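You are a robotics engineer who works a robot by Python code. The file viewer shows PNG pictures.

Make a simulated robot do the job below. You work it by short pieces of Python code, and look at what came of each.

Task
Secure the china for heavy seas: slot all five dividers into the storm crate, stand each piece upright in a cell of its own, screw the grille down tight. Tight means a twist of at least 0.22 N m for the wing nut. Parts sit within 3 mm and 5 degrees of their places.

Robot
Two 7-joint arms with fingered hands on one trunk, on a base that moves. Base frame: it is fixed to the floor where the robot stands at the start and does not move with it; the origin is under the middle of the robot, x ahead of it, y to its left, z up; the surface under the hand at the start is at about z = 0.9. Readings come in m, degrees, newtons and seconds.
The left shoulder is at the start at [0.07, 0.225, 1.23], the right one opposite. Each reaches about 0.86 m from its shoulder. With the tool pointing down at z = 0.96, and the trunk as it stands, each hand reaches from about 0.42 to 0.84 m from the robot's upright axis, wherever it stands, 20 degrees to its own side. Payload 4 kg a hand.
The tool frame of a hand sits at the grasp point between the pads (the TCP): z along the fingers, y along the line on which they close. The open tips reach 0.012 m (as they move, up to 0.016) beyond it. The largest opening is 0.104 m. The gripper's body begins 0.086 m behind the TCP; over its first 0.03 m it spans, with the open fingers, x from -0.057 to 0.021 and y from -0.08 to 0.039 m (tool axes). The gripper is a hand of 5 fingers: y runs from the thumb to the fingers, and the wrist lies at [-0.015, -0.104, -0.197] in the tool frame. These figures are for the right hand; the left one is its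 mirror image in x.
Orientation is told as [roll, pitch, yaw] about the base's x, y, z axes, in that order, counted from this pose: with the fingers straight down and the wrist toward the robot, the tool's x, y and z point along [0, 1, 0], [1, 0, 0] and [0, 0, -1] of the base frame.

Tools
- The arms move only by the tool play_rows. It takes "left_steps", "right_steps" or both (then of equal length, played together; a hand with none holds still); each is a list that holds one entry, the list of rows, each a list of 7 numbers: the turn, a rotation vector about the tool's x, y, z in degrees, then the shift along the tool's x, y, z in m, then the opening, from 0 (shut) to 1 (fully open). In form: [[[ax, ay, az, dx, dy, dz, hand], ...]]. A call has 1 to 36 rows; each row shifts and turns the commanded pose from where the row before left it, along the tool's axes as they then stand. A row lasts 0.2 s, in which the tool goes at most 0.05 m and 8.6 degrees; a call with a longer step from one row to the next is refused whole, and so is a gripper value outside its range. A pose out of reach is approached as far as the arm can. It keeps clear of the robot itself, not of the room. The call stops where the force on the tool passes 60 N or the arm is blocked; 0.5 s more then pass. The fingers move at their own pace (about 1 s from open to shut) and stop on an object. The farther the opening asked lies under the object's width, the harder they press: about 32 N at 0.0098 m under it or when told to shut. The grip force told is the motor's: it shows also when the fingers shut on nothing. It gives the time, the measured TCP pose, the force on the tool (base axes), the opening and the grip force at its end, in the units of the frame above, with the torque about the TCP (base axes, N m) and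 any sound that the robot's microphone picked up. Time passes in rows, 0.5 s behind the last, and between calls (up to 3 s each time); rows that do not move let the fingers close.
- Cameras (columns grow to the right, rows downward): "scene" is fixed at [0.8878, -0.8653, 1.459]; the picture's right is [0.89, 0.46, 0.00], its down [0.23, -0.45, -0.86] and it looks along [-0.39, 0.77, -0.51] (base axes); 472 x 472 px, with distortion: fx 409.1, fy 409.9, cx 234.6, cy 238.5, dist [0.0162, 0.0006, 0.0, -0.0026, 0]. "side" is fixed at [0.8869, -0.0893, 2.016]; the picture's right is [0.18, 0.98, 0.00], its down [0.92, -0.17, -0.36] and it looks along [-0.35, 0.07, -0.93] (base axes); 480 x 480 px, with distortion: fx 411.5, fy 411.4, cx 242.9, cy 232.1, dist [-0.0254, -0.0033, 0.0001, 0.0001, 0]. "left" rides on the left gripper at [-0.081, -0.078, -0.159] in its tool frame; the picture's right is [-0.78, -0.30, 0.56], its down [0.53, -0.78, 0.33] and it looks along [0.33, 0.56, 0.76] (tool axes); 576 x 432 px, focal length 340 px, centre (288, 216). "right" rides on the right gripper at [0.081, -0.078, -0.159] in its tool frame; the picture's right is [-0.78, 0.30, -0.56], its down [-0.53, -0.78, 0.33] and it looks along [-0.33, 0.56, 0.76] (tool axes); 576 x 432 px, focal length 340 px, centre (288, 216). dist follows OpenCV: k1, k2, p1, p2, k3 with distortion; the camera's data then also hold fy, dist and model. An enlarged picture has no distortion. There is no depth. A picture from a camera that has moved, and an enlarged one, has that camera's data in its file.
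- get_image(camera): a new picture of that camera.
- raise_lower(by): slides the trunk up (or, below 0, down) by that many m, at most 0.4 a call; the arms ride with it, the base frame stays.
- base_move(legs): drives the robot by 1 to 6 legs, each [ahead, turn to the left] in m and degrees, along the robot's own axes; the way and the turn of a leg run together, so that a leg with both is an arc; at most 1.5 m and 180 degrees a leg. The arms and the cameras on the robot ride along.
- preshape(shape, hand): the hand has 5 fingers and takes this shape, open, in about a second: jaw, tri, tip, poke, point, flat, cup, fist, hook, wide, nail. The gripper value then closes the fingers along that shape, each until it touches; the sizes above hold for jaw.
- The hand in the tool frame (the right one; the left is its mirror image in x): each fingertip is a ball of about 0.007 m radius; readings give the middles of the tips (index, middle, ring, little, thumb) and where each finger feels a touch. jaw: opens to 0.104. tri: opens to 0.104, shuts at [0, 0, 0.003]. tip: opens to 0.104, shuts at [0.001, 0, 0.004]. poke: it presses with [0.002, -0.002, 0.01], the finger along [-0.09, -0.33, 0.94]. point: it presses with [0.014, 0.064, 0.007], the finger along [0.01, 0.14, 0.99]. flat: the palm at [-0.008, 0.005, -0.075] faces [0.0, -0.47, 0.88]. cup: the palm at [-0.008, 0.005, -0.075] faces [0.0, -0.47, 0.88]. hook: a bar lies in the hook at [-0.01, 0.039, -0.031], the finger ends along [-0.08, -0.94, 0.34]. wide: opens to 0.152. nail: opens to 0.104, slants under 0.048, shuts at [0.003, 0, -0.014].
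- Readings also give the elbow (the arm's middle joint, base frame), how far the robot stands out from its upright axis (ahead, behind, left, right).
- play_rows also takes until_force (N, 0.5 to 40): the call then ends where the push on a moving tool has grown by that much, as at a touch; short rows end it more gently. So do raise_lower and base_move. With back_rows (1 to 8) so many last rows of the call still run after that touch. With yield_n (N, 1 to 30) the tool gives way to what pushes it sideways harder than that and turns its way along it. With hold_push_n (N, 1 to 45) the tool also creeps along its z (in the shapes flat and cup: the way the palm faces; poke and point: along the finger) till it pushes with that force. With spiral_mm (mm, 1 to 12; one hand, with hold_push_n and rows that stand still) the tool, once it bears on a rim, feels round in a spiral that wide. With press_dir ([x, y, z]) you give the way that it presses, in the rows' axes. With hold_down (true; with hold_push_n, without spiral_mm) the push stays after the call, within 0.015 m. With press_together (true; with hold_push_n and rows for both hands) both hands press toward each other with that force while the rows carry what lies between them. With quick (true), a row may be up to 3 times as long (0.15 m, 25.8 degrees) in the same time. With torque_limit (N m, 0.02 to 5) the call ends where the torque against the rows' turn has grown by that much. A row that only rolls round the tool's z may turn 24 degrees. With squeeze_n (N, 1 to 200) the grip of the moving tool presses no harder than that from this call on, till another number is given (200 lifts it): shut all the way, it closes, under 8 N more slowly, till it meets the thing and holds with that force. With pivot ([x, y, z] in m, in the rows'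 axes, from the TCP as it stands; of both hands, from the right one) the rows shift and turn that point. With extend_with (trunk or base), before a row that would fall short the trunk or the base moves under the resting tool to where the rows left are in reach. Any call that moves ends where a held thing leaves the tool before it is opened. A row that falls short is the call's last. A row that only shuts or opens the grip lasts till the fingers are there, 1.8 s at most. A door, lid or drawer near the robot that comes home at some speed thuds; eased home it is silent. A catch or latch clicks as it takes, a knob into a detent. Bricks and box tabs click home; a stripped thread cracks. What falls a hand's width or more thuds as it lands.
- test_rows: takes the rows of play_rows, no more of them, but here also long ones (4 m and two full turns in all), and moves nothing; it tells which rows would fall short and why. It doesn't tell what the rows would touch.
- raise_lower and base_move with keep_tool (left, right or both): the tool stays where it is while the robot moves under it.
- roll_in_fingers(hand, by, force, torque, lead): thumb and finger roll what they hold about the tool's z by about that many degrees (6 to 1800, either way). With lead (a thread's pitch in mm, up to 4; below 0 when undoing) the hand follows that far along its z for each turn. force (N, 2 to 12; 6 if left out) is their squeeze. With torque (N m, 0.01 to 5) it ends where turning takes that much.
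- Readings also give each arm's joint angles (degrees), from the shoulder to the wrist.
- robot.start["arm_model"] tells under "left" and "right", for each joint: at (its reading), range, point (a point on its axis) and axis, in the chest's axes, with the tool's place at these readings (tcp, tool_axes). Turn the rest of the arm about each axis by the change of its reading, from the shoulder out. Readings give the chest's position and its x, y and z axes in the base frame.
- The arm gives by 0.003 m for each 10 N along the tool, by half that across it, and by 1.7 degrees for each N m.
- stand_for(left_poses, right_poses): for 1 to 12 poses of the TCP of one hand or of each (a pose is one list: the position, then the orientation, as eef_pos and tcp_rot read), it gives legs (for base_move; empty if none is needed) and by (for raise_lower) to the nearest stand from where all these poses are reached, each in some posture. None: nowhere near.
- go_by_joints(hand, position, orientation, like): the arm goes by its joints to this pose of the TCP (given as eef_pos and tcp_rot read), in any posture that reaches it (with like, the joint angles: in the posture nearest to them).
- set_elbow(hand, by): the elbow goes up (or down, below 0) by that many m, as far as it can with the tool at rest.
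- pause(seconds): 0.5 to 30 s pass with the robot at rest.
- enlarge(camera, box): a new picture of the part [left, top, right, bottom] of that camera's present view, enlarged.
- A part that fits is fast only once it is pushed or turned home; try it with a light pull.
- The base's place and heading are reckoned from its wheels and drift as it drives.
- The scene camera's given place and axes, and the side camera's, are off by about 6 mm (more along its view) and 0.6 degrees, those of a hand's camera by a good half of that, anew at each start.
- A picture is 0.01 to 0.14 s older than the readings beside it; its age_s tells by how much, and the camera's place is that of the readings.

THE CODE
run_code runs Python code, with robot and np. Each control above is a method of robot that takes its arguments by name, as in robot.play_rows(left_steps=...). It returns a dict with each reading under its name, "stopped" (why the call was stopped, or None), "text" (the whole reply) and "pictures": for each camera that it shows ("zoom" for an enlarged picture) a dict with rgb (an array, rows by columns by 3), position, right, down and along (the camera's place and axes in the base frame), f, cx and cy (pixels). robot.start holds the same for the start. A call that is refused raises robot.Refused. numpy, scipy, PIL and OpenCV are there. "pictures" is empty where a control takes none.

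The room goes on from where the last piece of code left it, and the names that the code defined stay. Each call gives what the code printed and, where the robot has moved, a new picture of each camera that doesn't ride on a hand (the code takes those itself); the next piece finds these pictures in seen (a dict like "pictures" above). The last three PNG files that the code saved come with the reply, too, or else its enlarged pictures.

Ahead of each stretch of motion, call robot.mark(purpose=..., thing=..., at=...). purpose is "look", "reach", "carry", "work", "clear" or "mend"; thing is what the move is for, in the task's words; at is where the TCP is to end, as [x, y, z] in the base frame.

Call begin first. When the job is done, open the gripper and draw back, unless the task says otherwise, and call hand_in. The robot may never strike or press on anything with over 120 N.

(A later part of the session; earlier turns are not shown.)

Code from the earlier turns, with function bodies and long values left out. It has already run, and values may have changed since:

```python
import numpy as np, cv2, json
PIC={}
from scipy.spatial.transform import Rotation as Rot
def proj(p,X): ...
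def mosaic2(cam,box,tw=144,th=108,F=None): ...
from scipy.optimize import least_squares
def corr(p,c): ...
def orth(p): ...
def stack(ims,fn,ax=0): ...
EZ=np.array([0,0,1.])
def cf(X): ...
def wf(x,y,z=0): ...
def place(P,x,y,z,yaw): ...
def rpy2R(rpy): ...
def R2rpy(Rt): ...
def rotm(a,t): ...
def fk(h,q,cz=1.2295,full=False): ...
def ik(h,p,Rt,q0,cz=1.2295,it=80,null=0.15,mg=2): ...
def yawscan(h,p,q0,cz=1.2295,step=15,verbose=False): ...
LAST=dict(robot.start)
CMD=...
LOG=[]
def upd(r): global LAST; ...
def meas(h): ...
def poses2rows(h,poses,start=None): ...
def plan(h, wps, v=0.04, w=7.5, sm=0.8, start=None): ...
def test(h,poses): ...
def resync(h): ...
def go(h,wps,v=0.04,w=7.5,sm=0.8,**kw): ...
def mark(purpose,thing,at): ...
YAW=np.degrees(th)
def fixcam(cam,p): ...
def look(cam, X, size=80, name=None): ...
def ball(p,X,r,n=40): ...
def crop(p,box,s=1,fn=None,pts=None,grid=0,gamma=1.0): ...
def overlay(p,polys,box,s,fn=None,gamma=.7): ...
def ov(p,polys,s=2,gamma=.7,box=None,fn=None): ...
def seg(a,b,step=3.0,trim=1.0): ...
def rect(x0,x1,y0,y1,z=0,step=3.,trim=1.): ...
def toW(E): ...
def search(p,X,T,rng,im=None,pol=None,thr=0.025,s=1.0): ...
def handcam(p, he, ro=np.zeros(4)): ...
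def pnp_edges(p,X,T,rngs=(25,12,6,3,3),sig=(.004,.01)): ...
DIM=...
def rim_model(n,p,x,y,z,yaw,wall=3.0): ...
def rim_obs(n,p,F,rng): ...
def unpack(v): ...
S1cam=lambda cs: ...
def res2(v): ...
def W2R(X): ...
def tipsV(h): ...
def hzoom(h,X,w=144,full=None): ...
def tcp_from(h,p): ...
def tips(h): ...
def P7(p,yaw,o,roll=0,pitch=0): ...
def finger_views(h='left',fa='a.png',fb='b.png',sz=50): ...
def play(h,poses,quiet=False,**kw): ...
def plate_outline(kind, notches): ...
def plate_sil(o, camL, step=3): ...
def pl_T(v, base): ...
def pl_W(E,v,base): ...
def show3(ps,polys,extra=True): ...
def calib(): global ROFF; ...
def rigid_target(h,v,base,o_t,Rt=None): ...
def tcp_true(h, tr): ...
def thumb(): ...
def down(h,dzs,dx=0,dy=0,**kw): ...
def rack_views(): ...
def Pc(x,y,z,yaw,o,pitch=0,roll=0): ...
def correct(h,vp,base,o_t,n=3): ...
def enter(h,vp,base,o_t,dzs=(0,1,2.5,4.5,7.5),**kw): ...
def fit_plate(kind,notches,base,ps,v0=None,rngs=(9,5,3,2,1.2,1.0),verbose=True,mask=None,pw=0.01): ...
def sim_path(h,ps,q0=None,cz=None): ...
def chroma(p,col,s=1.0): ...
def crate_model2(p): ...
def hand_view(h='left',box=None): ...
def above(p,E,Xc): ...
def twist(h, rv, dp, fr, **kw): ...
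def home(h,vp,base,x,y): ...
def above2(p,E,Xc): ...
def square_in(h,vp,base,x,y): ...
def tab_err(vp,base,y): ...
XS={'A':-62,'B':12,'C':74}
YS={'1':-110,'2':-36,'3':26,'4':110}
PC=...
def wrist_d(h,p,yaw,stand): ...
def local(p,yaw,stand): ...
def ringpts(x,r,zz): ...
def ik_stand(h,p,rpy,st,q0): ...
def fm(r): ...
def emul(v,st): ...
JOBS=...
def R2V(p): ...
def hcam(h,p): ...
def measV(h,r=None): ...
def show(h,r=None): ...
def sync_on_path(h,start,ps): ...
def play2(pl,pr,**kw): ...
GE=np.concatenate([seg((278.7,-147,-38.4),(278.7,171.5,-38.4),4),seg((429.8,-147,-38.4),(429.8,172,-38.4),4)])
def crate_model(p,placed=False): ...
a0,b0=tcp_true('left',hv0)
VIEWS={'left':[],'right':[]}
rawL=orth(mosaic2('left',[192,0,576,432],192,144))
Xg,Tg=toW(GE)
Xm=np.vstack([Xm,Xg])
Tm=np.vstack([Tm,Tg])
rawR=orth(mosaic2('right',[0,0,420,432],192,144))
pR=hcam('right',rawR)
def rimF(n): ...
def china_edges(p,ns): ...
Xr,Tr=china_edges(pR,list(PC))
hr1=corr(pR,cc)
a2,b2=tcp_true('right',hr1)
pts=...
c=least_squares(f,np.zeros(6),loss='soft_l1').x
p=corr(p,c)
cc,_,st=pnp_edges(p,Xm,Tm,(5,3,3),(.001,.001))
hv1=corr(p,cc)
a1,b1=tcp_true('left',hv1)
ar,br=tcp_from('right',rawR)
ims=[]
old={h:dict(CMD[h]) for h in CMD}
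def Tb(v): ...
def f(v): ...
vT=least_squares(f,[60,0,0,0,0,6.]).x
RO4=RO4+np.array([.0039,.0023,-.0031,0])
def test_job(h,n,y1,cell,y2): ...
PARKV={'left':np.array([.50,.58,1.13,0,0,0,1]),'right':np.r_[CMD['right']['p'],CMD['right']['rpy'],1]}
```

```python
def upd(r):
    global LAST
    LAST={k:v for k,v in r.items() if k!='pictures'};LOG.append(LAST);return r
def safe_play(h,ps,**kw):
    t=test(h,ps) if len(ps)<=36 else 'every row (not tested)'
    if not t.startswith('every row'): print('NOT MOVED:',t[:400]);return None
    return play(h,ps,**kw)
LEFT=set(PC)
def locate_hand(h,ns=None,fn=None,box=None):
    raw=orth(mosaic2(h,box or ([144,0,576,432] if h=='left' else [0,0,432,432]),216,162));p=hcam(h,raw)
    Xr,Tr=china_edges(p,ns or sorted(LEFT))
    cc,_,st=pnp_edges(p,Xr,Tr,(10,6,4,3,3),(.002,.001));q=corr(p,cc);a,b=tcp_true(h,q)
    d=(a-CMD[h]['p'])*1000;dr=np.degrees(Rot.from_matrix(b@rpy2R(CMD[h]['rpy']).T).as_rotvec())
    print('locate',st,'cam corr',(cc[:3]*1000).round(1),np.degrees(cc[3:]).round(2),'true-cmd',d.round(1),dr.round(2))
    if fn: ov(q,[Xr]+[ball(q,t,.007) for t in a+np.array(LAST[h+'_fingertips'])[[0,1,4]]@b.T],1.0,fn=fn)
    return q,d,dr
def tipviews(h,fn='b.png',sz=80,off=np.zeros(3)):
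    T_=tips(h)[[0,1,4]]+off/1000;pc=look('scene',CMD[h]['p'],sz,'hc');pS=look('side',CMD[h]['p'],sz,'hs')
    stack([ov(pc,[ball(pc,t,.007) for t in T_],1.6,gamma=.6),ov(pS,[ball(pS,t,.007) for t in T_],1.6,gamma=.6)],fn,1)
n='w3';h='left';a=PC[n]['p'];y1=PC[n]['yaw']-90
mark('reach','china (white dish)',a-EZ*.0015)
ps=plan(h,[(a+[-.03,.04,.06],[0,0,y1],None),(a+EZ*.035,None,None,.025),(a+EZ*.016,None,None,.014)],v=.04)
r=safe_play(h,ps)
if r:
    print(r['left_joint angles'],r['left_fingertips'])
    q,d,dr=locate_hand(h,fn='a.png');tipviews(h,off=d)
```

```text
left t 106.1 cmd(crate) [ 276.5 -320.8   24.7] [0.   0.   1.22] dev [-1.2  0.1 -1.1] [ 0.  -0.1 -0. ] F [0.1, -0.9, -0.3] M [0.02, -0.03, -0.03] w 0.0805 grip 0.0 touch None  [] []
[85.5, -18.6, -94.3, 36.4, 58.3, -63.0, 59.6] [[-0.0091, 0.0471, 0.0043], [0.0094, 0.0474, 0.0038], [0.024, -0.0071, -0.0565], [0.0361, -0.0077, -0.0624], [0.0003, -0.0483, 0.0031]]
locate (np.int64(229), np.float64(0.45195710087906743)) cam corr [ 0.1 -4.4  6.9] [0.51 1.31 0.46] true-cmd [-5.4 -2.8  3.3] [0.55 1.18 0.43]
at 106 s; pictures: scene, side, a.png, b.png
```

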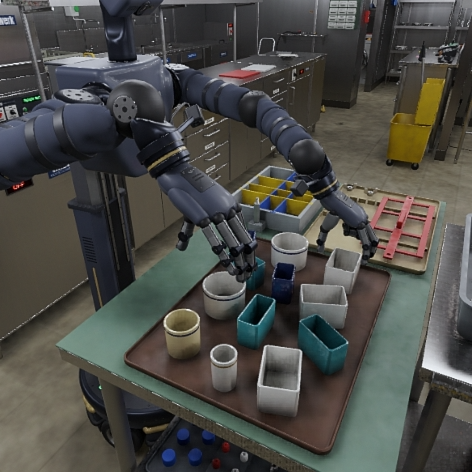

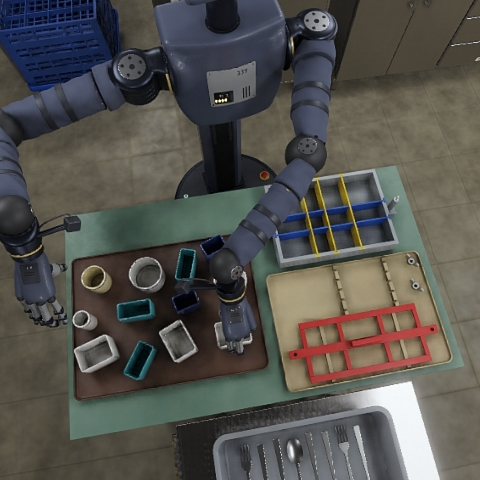

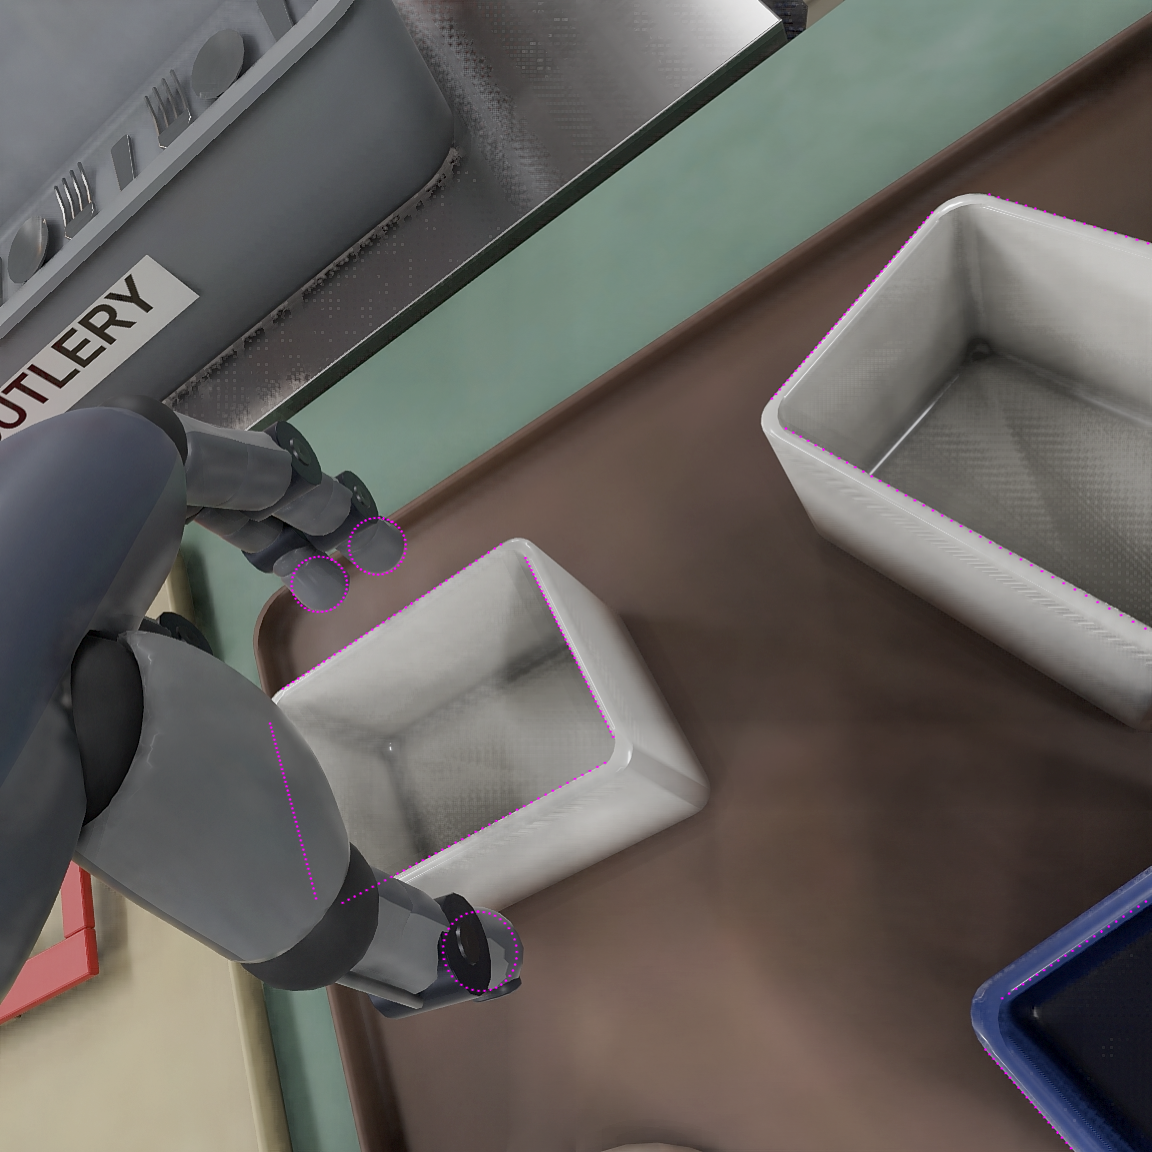

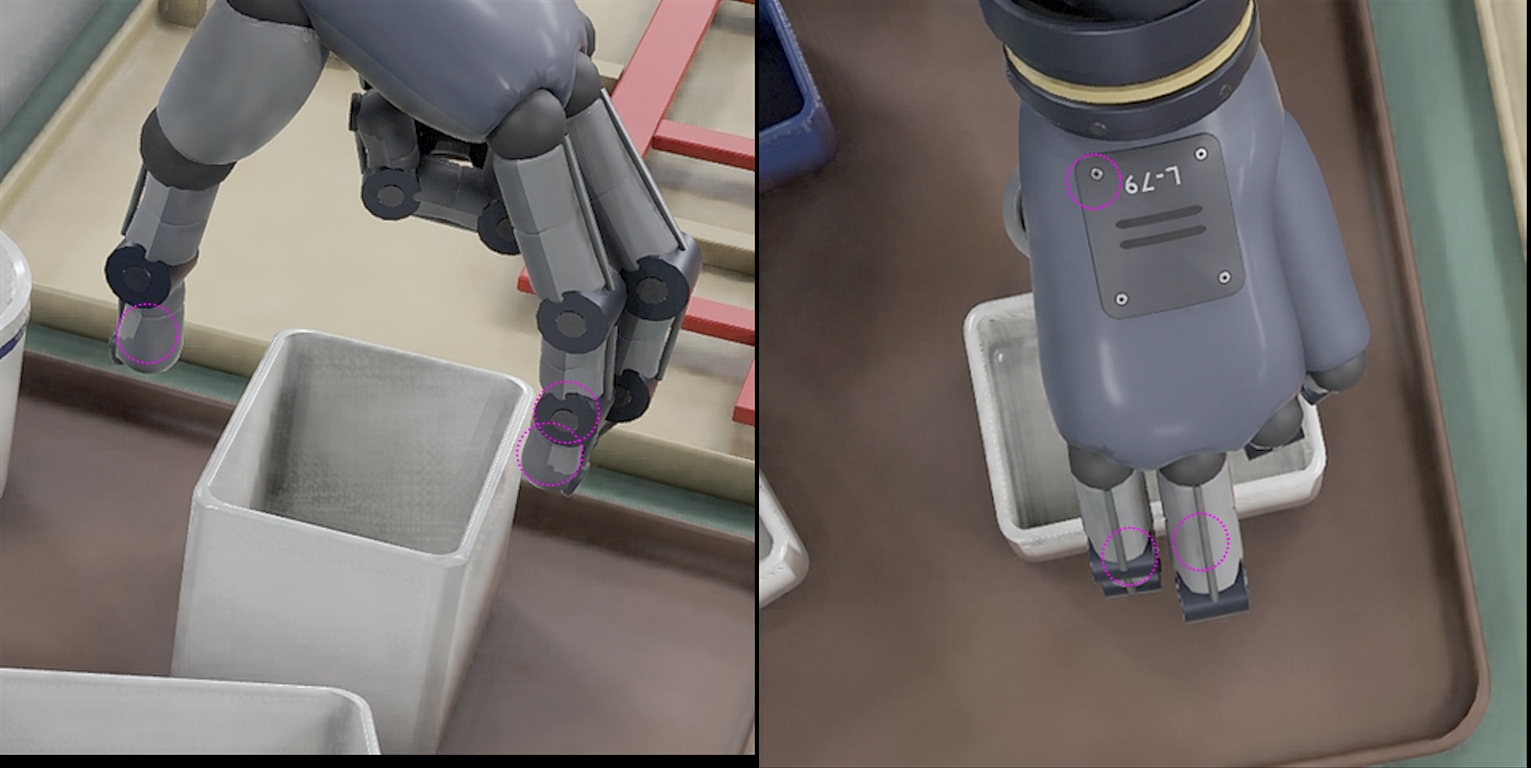

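```python
def rob(r,c): return np.sign(r)*c*np.sqrt(np.log1p((r/c)**2))
def pnp_edges(p,X,T,rngs=(25,12,6,3,3),sig=(.004,.01),c0=None,neff=30):
    c=np.zeros(6) if c0 is None else np.array(c0,float)
    for rng in rngs:
        ok,m,n=search(corr(p,c),X,T,rng,s=max(1,rng/8));w=min(1,np.sqrt(neff/max(ok.sum(),1)))
        e=lambda c:((proj(corr(p,c),X[ok])-m[ok])*n[ok]).sum(1)
        c=least_squares(lambda c:np.r_[rob(e(c),max(.7,rng/5))*w,c[:3]/sig[0],c[3:]/sig[1]],c,x_scale=[1e-3]*6).x
    rr=e(c);inl=np.abs(rr)<1.5
    return c,(X[ok][inl],m[ok][inl],n[ok][inl]),(int(inl.sum()),round(float(rr[inl].std()),2))
def pnp_multi(p,X,T,sig=(.004,.002),span=4):
    best=None
    for dx in(0,-span,span):
        for dy in(0,-span,span):
            c,_,st=pnp_edges(p,X,T,(12,8,5,3,3),sig,c0=[dx/1e3,dy/1e3,0,0,0,0])
            if best is None or st[0]>best[1][0]:best=(c,st)
    return best
def locate_hand(h,ns=None,fn=None,box=None,raw=None,model=None):
    raw=raw or orth(mosaic2(h,box or ([144,0,576,432] if h=='left' else [0,0,432,432]),216,162));p=hcam(h,raw);PIC['lastraw']=raw
    Xr,Tr=model(p) if model else china_edges(p,ns or sorted(LEFT))
    cc,st=pnp_multi(p,Xr,Tr);q=corr(p,cc);a,b=tcp_true(h,q)
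    d=(a-CMD[h]['p'])*1000;dr=np.degrees(Rot.from_matrix(b@rpy2R(CMD[h]['rpy']).T).as_rotvec())
    print('locate',st,'cam corr',(cc[:3]*1000).round(1),np.degrees(cc[3:]).round(2),'true-cmd',d.round(1),dr.round(2))
    if fn: ov(q,[Xr]+[ball(q,t,.007) for t in a+np.array(LAST[h+'_fingertips'])[[0,1,4]]@b.T],1.0,fn=fn)
    return q,d,dr
q,d,dr=locate_hand('left',fn='a.png');tipviews('left',off=d)
q2,d2,dr2=locate_hand('right');show('right')
```

```text
locate (201, 0.23) cam corr [-3.3 -2.3  3.2] [-0.03  0.01  0.11] true-cmd [-4.6 -2.7  0.6] [ 0.01 -0.12  0.08]
locate (802, 0.46) cam corr [-0.8 -1.4  2.3] [ 0.   -0.01  0.09] true-cmd [-8.  -1.9  0.7] [-0.02 -0.44  0.08]
right t 106.1 cmd(crate) [ 164.5 -670.6  181.9] [-0.01  0.33 -3.89] dev [-4.9  0.2 -0.3] [-0.  -0.3  0.1] F [-0.8, -0.5, 0.2] M [0.03, 0.0, 0.0] w 0.1037 grip 0.0 touch None  [] []
at 106 s; pictures: a.png, b.png
```

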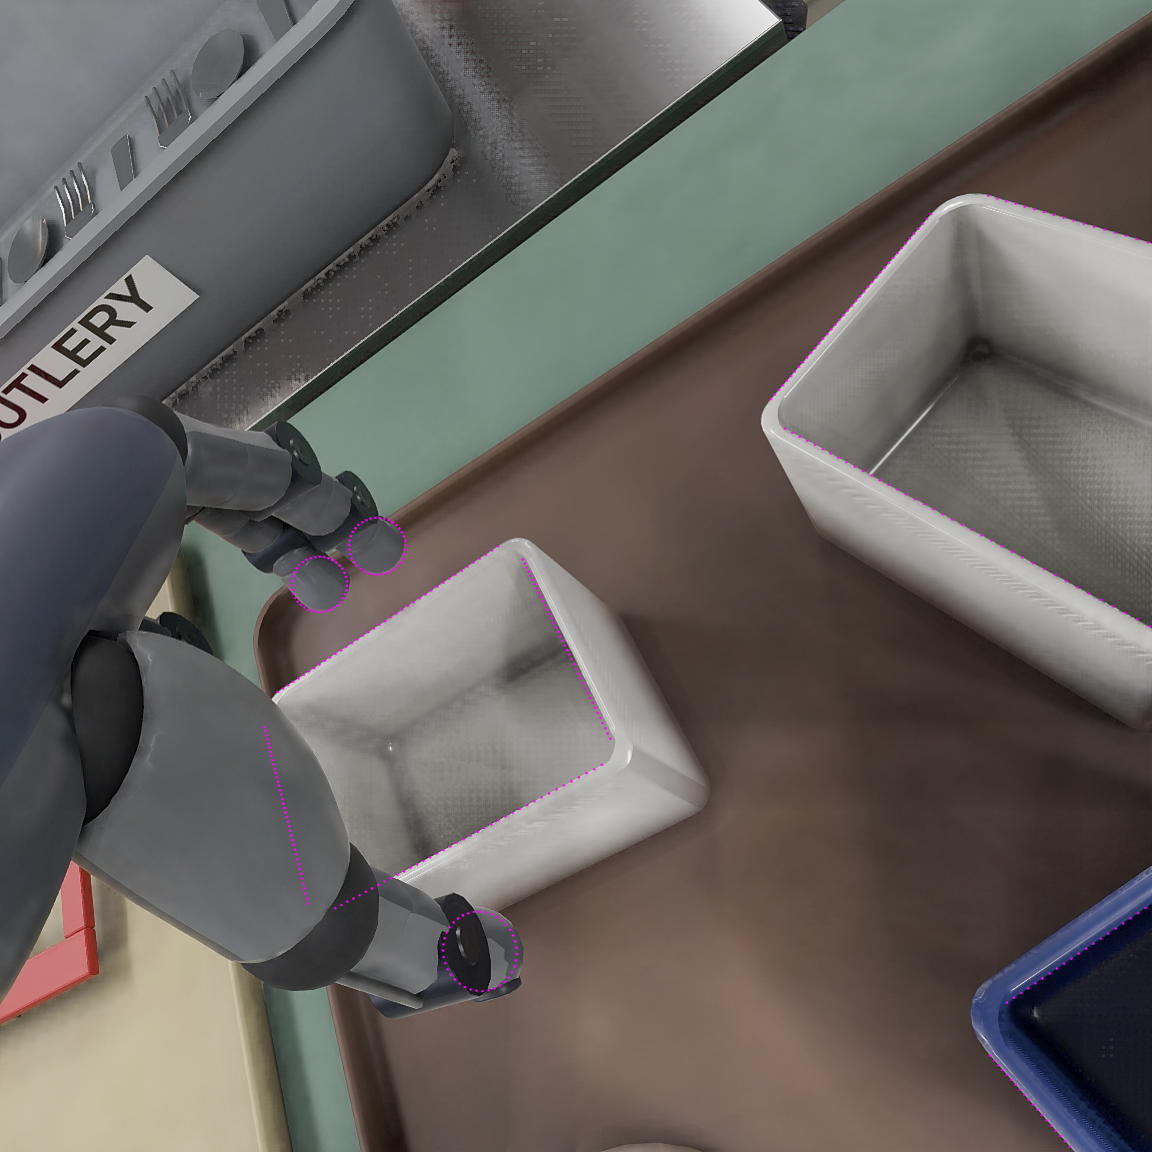

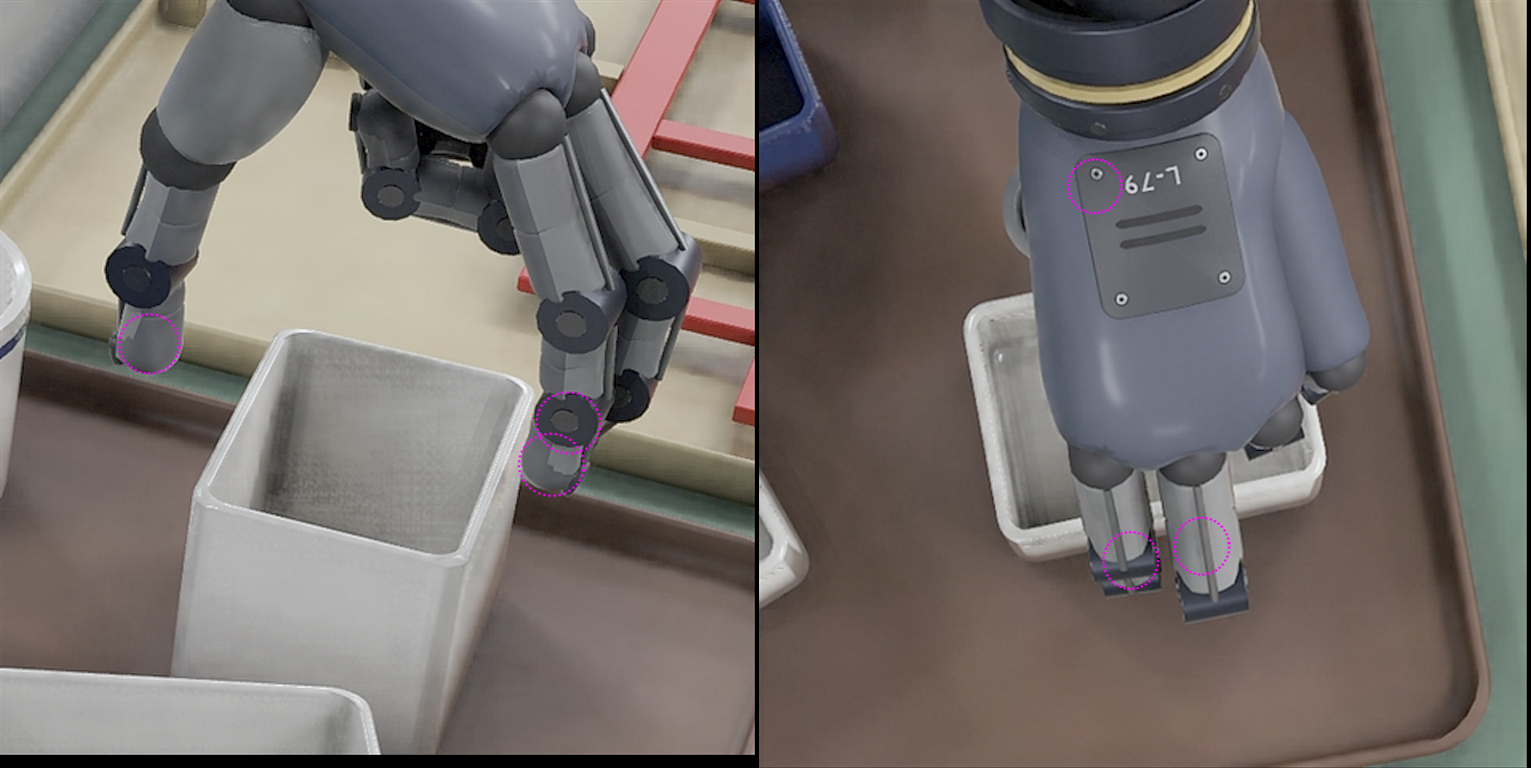

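```python
CMD['left']['p']+=d/1000;CMD['left']['rpy']+=[0,-.15,0.05]
CMD['right']['p']+=np.array([-7,-1.9,.7])/1000;CMD['right']['rpy']+=[0,-.35,0.05]
RO4+=np.array([-.0028,-.0022,.0021,0])
def descend_grip(h,n,y1,depth=1.3,sq=12,off=(0,0,0)):
    a=PC[n]['p']+np.array(off)/1000;o=CMD[h]['o'];z0=CMD[h]['p'][2]-a[2];c=np.r_[CMD[h]['p'],CMD[h]['rpy'],o]
    g=np.r_[a-EZ*depth/1000,0,0,y1,o];ps=[]
    for s,sz in((.7,.12),(1,.35),(1,.65),(1,.9),(1,1)):
        q=c+(g-c)*s;q[2]=c[2]+(g[2]-c[2])*sz;ps.append(q)
    r=play(h,ps,until_force=4,quiet=True)
    if r['stopped'] or any(r.get(h+'_touch') or []): show(h,r);return None
    g[6]=0;r=play(h,[g],squeeze_n=sq);print(r[h+'_fingertips']);return r
r=descend_grip('left','w3',y1);tipviews('left')
```

```text
left t 109.5 cmd(crate) [ 276.5 -320.8    7.4] [0.   0.   1.22] dev [ 0.9  0.2 -0.1] [ 0.  0. -0.] F [-0.1, -0.1, 0.8] M [-0.03, 0.05, -0.03] w 0.0573 grip 11.8 touch [[-0.0097, 0.0301, 0.0033], [0.0087, 0.0308, 0.0039], None, None, [-0.0005, -0.0315, 0.0032]]  [('left_mean force', [0.18, -0.25, -0.13])] []
[[-0.0083, 0.0356, 0.0041], [0.0088, 0.036, 0.0044], [0.0237, -0.0068, -0.0628], [0.036, -0.008, -0.068], [0.0004, -0.0369, 0.0027]]
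at 110 s; pictures: scene, side, b.png
```

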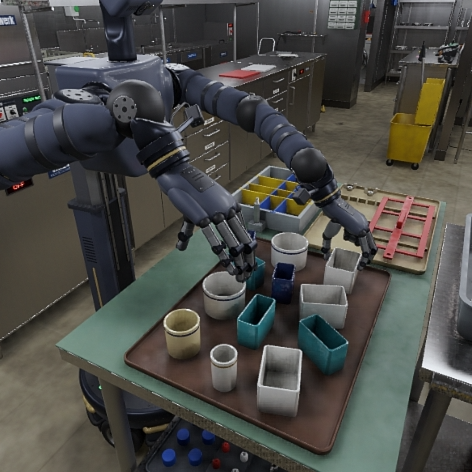

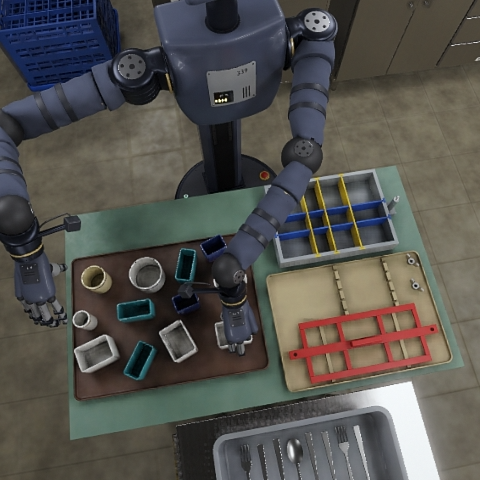

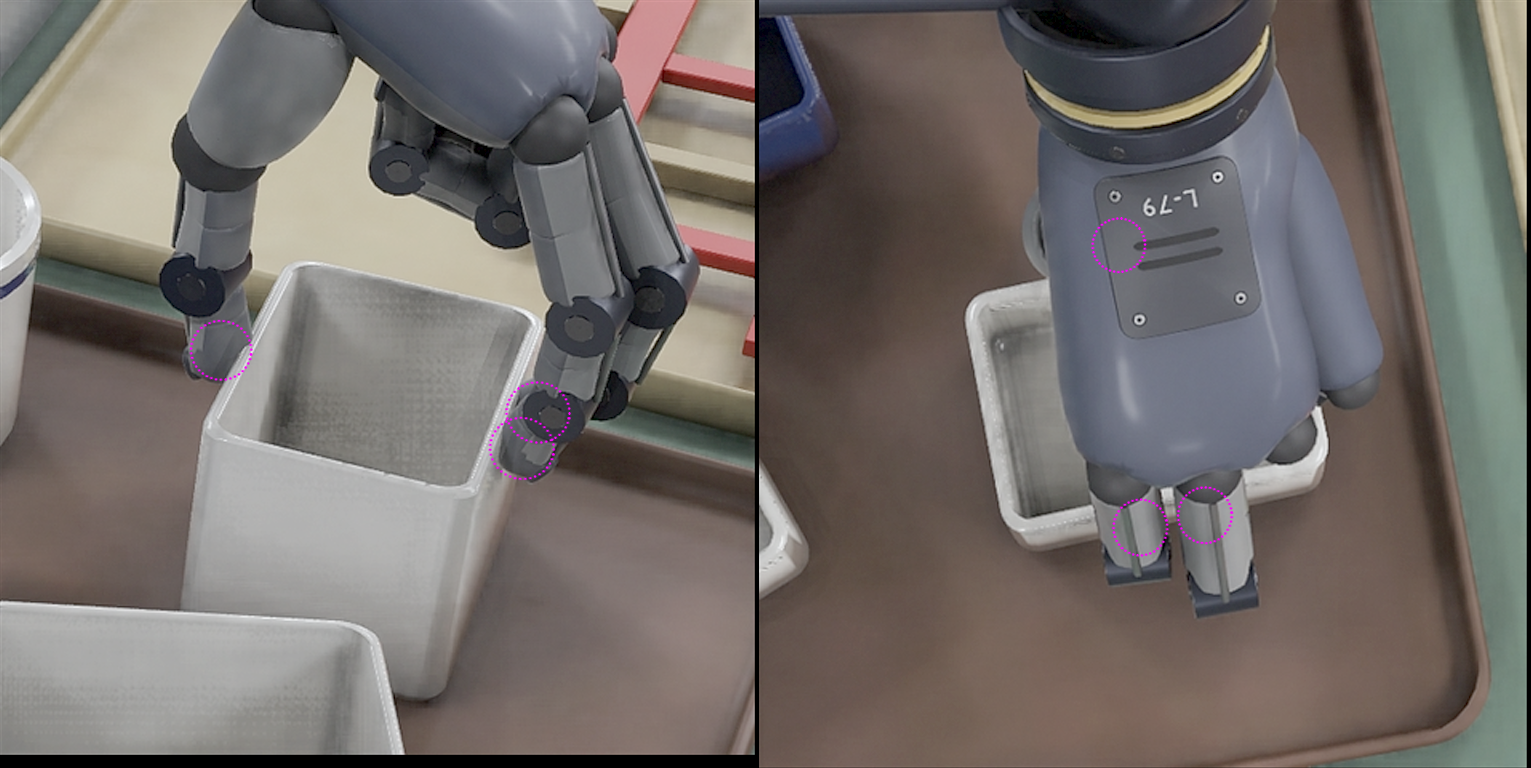

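```python
print(CMD)
print({k:(np.round(cf(v['p']),1),v['yaw']) for k,v in PC.items()})
print(LEFT)
```

```text
{'left': {'p': array([ 0.7534, -0.0898,  0.9612]), 'rpy': array([0.    , 0.    , 1.2183]), 'o': 0.0}, 'right': {'p': array([ 0.6293, -0.4398,  1.1364]), 'rpy': array([-0.0056, -0.0176, -3.844 ]), 'o': 1.0}}
{'cream': (array([  76.8, -659.8,   17.7]), None), 'small': (array([ 181.2, -694.7,   18.8]), None), 'big1': (array([  86.6, -524.5,   11.5]), None), 'big2': (array([ 143.3, -306.8,   11.5]), None), 'w1': (array([ 269.4, -669.4,    8.7]), 106.3120520980427), 'w2': (array([ 273.3, -461.7,    8.7]), 21.29235130648042), 'w3': (array([ 276.5, -320.8,    8.7]), 91.21828010453999), 't1': (array([ 304.1, -561.6,    8.6]), -33.626368055637826), 't2': (array([ 177.3, -562.3,    8.6]), 89.37577394209637), 't3': (array([  80.6, -417.6,    8.6]), -18.11179633672896), 'b1': (array([  42.4, -336. ,   12.8]), 108.7043604632329), 'b2': (array([ 178.1, -429. ,   12.5]), 103.09765882449408)}
{'big2', 'w1', 't2', 'b1', 't3', 'b2', 'big1', 'small', 't1', 'w2', 'w3', 'cream'}
at 110 s; pictures: none, as the robot has not moved
```

```python
HELD={}
def set_held(h,n):
    # pose of the piece in the tool frame, from its place on the tray
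    Rt=rpy2R(CMD[h]['rpy']);Rp=Rot.from_euler('z',PC[n]['yaw'] or 0,degrees=True).as_matrix()
    HELD[h]=dict(n=n,p=Rt.T@(PC[n]['p']-CMD[h]['p']),R=Rt.T@Rp);LEFT.discard(n)
def held_pose(h):
    Rt=rpy2R(CMD[h]['rpy']);return CMD[h]['p']+Rt@HELD[h]['p'],Rt@HELD[h]['R']
def body_lines(n,P0,R0):
    a,b,H=DIM[n];t=np.linspace(0,2*np.pi,65)
    if a==b: ring=np.c_[a*np.cos(t),a*np.sin(t)]
    else:
        r=7;ring=[]
        for k,(sx,sy) in enumerate([(1,1),(-1,1),(-1,-1),(1,-1)]):
            u=np.linspace(0,np.pi/2,6)+k*np.pi/2;ring.append(np.c_[sx*(a-r)+r*np.cos(u),sy*(b-r)+r*np.sin(u)])
        ring=np.vstack(ring+[ring[0][:1]])
    return [P0+np.c_[ring,np.full(len(ring),z)]@R0.T/1000 for z in(0,-H)]
def cell_line(cell,z=0):
    sx={'A':46,'B':24,'C':34}[cell[0]];sy={'1':46,'2':24,'3':34,'4':46}[cell[1]];x,y=XS[cell[0]],YS[cell[1]]
    return np.array([wf(x+i*sx,y+j*sy,z) for i,j in[(1,1),(-1,1),(-1,-1),(1,-1),(1,1)]])
h='left';set_held(h,'w3');print(HELD)
c=cf(CMD[h]['p'])
hov=wf(XS['C'],YS['4'],65)
ps=plan(h,[(wf(c[0],c[1],c[2]+35),None,None,.014),(wf(c[0]-25,c[1]+50,82),None,None,.028),(wf(XS['C']+20,YS['4']-45,84),[0,0,YAW,] if abs(YAW)>0.1 else [0,0,np.degrees(YAW)],None,.04),(hov,None,None,.02)])
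print(YAW,len(ps));print(np.array([np.r_[cf(p[:3]),p[3:]] for p in ps]).round(1));print(test(h,ps)[:200])
```

```text
{'left': {'n': 'w3', 'p': array([ 0.    ,  0.    , -0.0013]), 'R': array([[ 1., -0.,  0.],
       [-0., -1.,  0.],
       [ 0.,  0., -1.]])}}
-0.83 19
[[ 276.5 -320.8   10.3    0.     0.     1.2    0. ]
 [ 276.5 -320.8   19.5    0.     0.     1.2    0. ]
 [ 275.8 -319.5   33.3    0.     0.     1.2    0. ]
 [ 271.4 -310.6   48.4    0.     0.     1.2    0. ]
 [ 262.4 -292.6   64.3    0.     0.     1.2    0. ]
 [ 250.4 -268.1   76.8    0.     0.     1.2    0. ]
 [ 235.2 -236.1   81.8    0.     0.     1.     0. ]
 [ 218.2 -199.8   82.4    0.     0.     0.8    0. ]
 [ 201.  -163.1   82.6    0.     0.     0.6    0. ]
 [ 183.8 -126.4   82.9    0.     0.     0.3    0. ]
 [ 166.5  -89.6   83.1    0.     0.     0.1    0. ]
 [ 149.3  -52.9   83.3    0.     0.    -0.1    0. ]
 [ 132.1  -16.2   83.5    0.     0.    -0.3    0. ]
 [ 114.9   20.3   83.7    0.     0.    -0.6    0. ]
 [  99.5   53.5   82.5    0.     0.    -0.7    0. ]
 [  88.4   77.8   77.9    0.     0.    -0.8    0. ]
 [  80.6   95.2   71.2    0.     0.    -0.8    0. ]
 [  75.6  106.5   66.5    0.     0.    -0.8    0. ]
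 [  74.   110.    65.     0.     0.    -0.8    0. ]]
every row is in reach
left fingertips at the last pose, as now bent (base frame): [[0.588, 0.335, 1.017], [0.59, 0.353, 1.017], [0.547, 0.368, 1.084], [0.546, 0.38, 1.089], [0.516, 0.345, 1.018]]
at 110 s; pictures: scene, side
```

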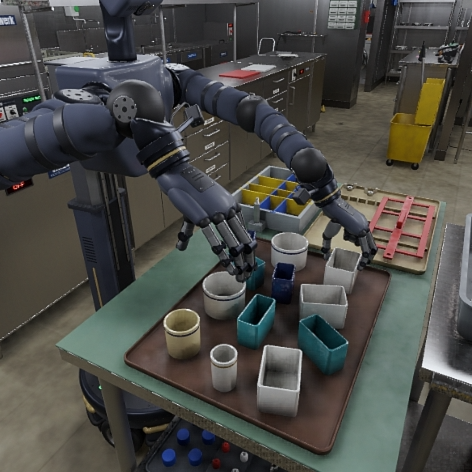

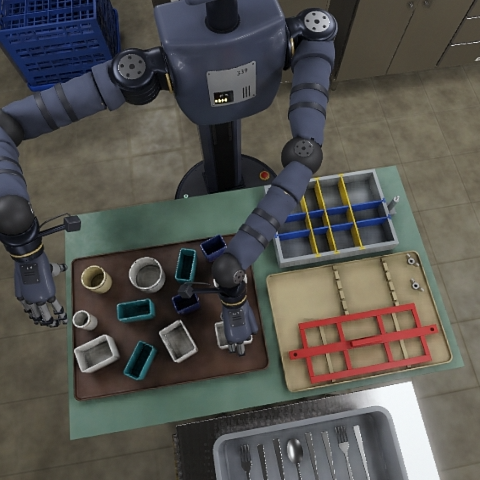

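```python
mark('carry','white oblong dish into its crate cell',wf(XS['C'],YS['4'],11.7))
r=play(h,ps)
def held_views(h,cell,hand=True,sz=80):
    P0,R0=held_pose(h);n=HELD[h]['n'];X=P0-EZ*.03
    V=[look('side',X,sz),look('scene',X,sz)]
    if hand: V.append(hand_view(h))
    return V
def show_held(h,cell,V,pose=None):
    P0,R0=pose or held_pose(h);n=HELD[h]['n'];L=body_lines(n,P0,R0)+[cell_line(cell)]
    stack([ov(V[0],L,1.5),ov(V[1],L,1.5)],'a.png',1)
    if len(V)>2: ov(V[2],L,min(1,1100/V[2]['rgb'].shape[0]),fn='b.png')
V=held_views(h,'C4');show_held(h,'C4',V);print([v['rgb'].shape for v in V])
```

```text
left t 114.5 cmd(crate) [ 74. 110.  65.] [ 0.    0.   -0.83] dev [ 0.3 -2.1  0.8] [ 0.1 -0.1  0. ] F [-0.1, 0.7, -1.6] M [0.01, -0.02, -0.02] w 0.0575 grip 11.9 touch [[-0.0089, 0.0312, 0.0039], [0.009, 0.0321, 0.0038], None, None, [-0.0002, -0.0321, 0.003]]  [] []
hand cam corr [-0.4  1.6 -0. ] [ 0.02 -0.    0.04] (287, 0.73)
[(480, 480, 3), (472, 472, 3), (1296, 1152, 3)]
at 115 s; pictures: scene, side, a.png, b.png
```

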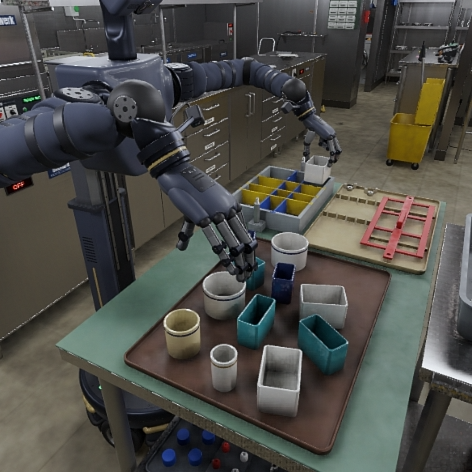

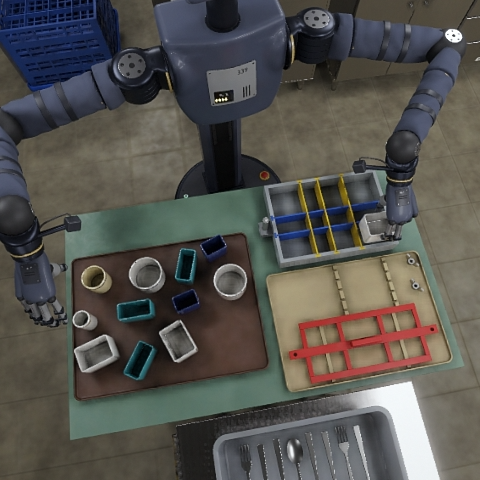

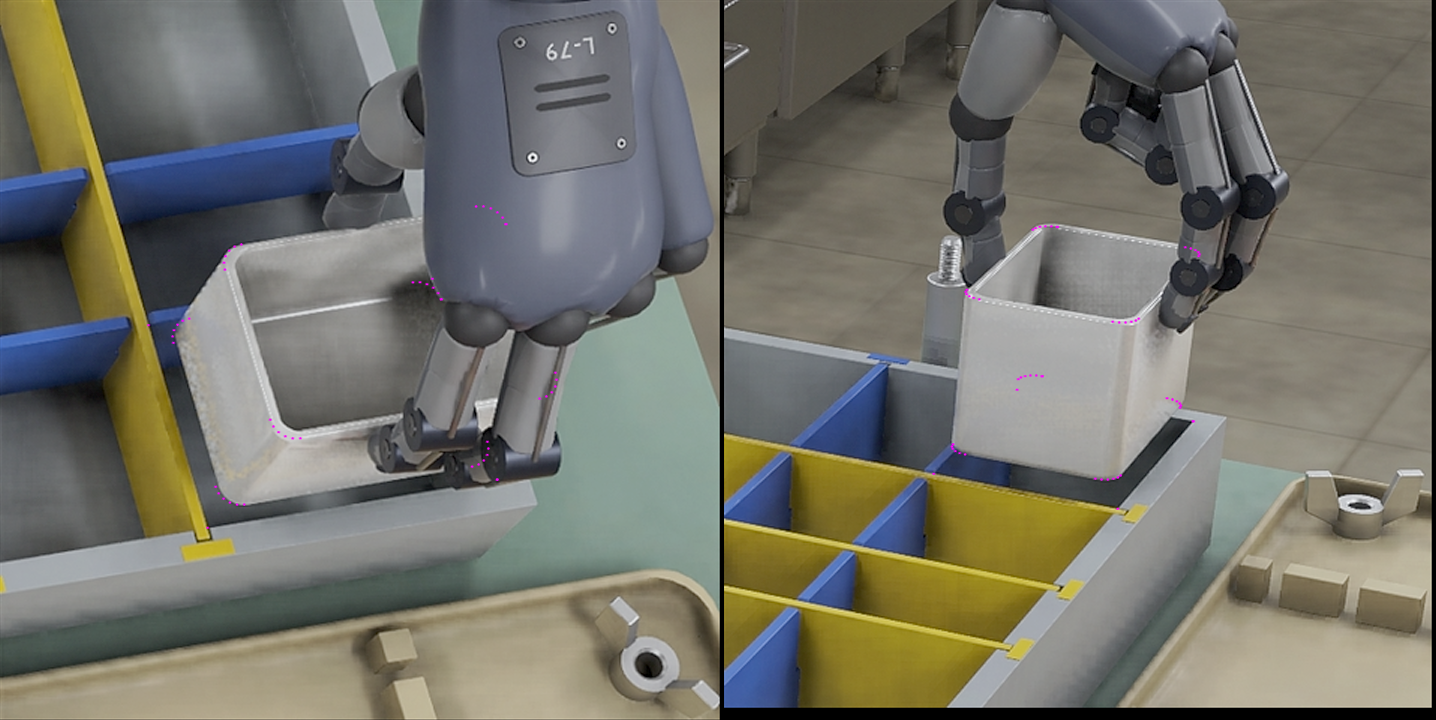

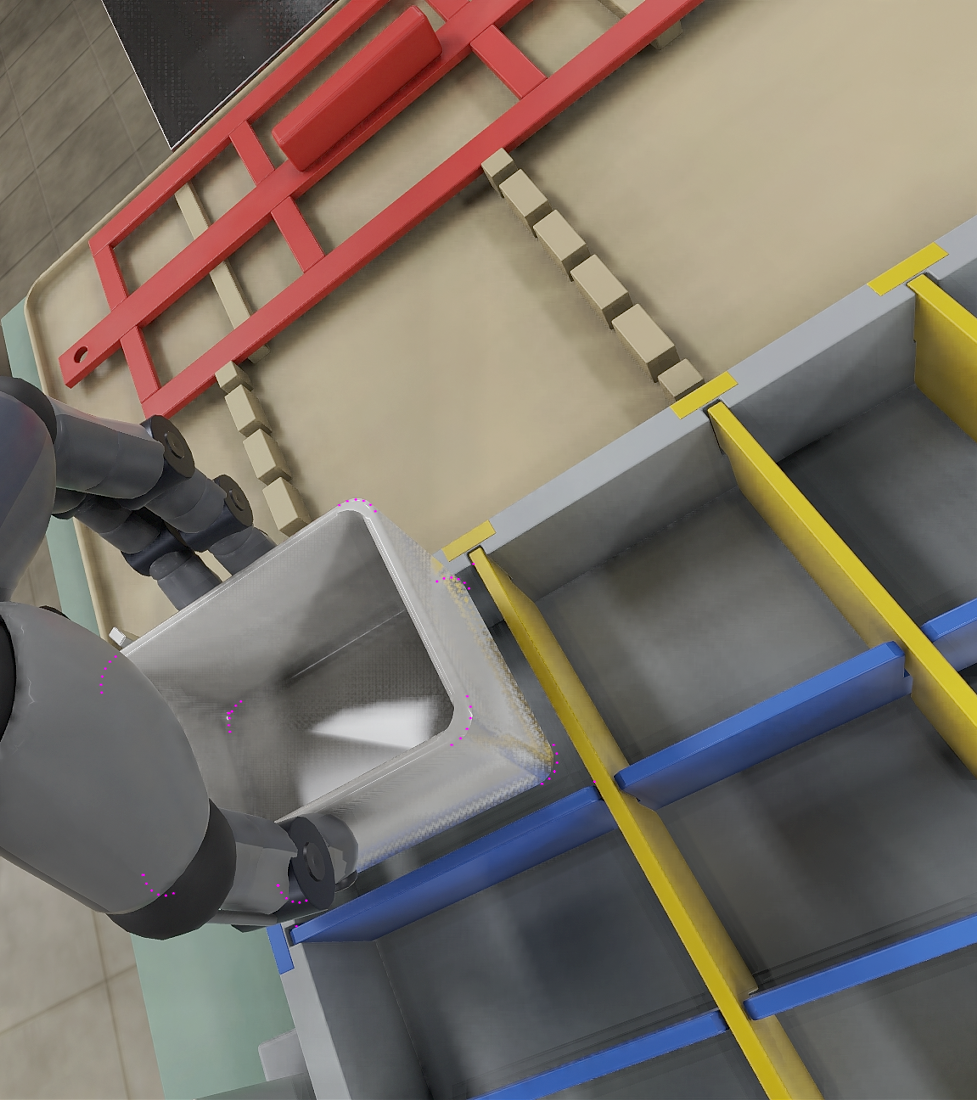

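```python
def ring_pts(n,off=0,step=1.5):
    a,b,H=DIM[n];a-=off;b-=off
    if DIM[n][0]==DIM[n][1]:
        t=np.linspace(0,2*np.pi,int(2*np.pi*a/step),endpoint=False);N=np.c_[np.cos(t),np.sin(t)];return N*a,N
    r=7-off;P=[];N=[]
    for s in(1,-1):
        t=np.arange(-(a-r),a-r,step);P+=[np.c_[t,np.full(len(t),s*b)]];N+=[np.tile([0,s],(len(t),1))]
        t=np.arange(-(b-r),b-r,step);P+=[np.c_[np.full(len(t),s*a),t]];N+=[np.tile([s,0],(len(t),1))]
    for k,(sx,sy) in enumerate([(1,1),(-1,1),(-1,-1),(1,-1)]):
        u=np.linspace(0,np.pi/2,8)[1:-1]+k*np.pi/2;nn=np.c_[np.cos(u),np.sin(u)];P.append(nn*r+[sx*(a-r),sy*(b-r)]);N.append(nn)
    return np.vstack(P),np.vstack(N).astype(float)
def body_model(n,p,P0,R0,bottom=True,zmin=None):
    # local pts (mm) and tangents of the edges that camera p may see
    a,b,H=DIM[n];c=R0.T@(p['position']-P0)*1000;X=[];T=[]
    for off,z,front in((0,0,False),(3,0,True))+(((0,-H+.7,True),) if bottom else ()):
        P,N=ring_pts(n,off);k=((c[:2]-P)*N).sum(1);k=(k>0) if front else (k<0)
        X.append(np.c_[P[k],np.full(k.sum(),z)]);T.append(np.c_[-N[k,1],N[k,0],np.zeros(k.sum())])
    P,N=ring_pts(n,0,.5);ang=np.arctan2(*(P-c[:2]).T[::-1]);a0=np.arctan2(-c[1],-c[0]);ang=(ang-a0+np.pi)%(2*np.pi)-np.pi
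    if np.linalg.norm(c[:2])>np.hypot(a,b)+10:
        for i in(ang.argmin(),ang.argmax()):
            z=-np.arange(4,H-4,1.5);X.append(np.c_[np.tile(P[i],(len(z),1)),z]);T.append(np.tile([0,0,1.],(len(z),1)))
    X=np.vstack(X);T=np.vstack(T)
    if zmin is not None: k=X[:,2]>zmin;X,T=X[k],T[k]
    return X,T
def fit_body(n,V,P0,R0,bottom=True,zmin=None,rngs=(8,5,3,3),sig=(3,2.5),wts=None):
    rnd=DIM[n][0]==DIM[n][1];v=np.zeros(6)
    pose=lambda v:(P0+v[:3]/1000,Rot.from_rotvec(np.radians(v[3:])).as_matrix()@R0)
    for rng in rngs:
        Pv,Rv=pose(v);obs=[]
        for p in V:
            X,T=body_model(n,p,Pv,Rv,bottom,zmin);sc=p['f']/np.linalg.norm(p['position']-Pv)/1000  # px per mm
            ok,m,nn=search(p,Pv+X@Rv.T/1000,T@Rv.T,max(3,int(round(rng*sc/2.5))),thr=0.035,s=max(1,rng*sc/20));obs.append((p,X[ok],m[ok],nn[ok],sc))
        def e(v):
            Pv,Rv=pose(v);return [((proj(p,Pv+X@Rv.T/1000)-m)*nn).sum(1)/sc for p,X,m,nn,sc in obs]
        f=lambda v:np.concatenate([rob(x/.4,max(.7,rng/4))*np.sqrt(25/max(25,len(x))) for x in e(v)]+[v[:3]/sig[0],v[3:]/sig[1]])
        v=least_squares(f,v).x
    st=[(int((abs(x)<.6).sum()),len(x)) for x in e(v)]
    return pose(v),v,st
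def body_lines(n,P0,R0):
    P,N=ring_pts(n,0,3);H=DIM[n][2]
    return [P0+np.c_[P,np.full(len(P),z)]@R0.T/1000 for z in(0,-H)]
def report(n,cell,pose):
    P,Rp=pose;H=DIM[n][2];t=cf(P);b=cf(P-Rp[:,2]*H/1000);c=np.array([XS[cell[0]],YS[cell[1]]])
    yw=(np.degrees(np.arctan2(Rp[1,0],Rp[0,0]))-YAW+45)%90-45 if DIM[n][0]!=DIM[n][1] else 0
    print(n,cell,'top off',(t[:2]-c).round(1),'z',t[2].round(1),'bottom off',(b[:2]-c).round(1),'z',b[2].round(1),'yaw off',round(yw,2))
    return t[:2]-c,b[:2]-c,b[2],yw
for sub in([0,1,2],[0,1],[2]):
    pose,v,st=fit_body('w3',[V[i] for i in sub],*held_pose(h));print(sub,v.round(2),st);report('w3','C4',pose)
pose,v,st=fit_body('w3',V,*held_pose(h));show_held(h,'C4',V,pose)
```

```text
[0, 1, 2] [ 0.43  0.19  0.17  0.58  0.1  -0.31] [(213, 260), (241, 313), (225, 242)]
w3 C4 top off [0.4 0.2] z 66.5 bottom off [0.3 0.8] z 8.5 yaw off -0.31
[0, 1] [ 0.66  0.04  0.38  0.74  0.26 -0.37] [(202, 261), (226, 312)]
w3 C4 top off [0.7 0. ] z 66.7 bottom off [0.4 0.8] z 8.7 yaw off -0.37
[2] [ 0.27  0.24  0.3   0.35  0.03 -0.22] [(224, 245)]
w3 C4 top off [0.3 0.2] z 66.6 bottom off [0.2 0.6] z 8.6 yaw off -0.22
at 115 s; pictures: a.png, b.png
```

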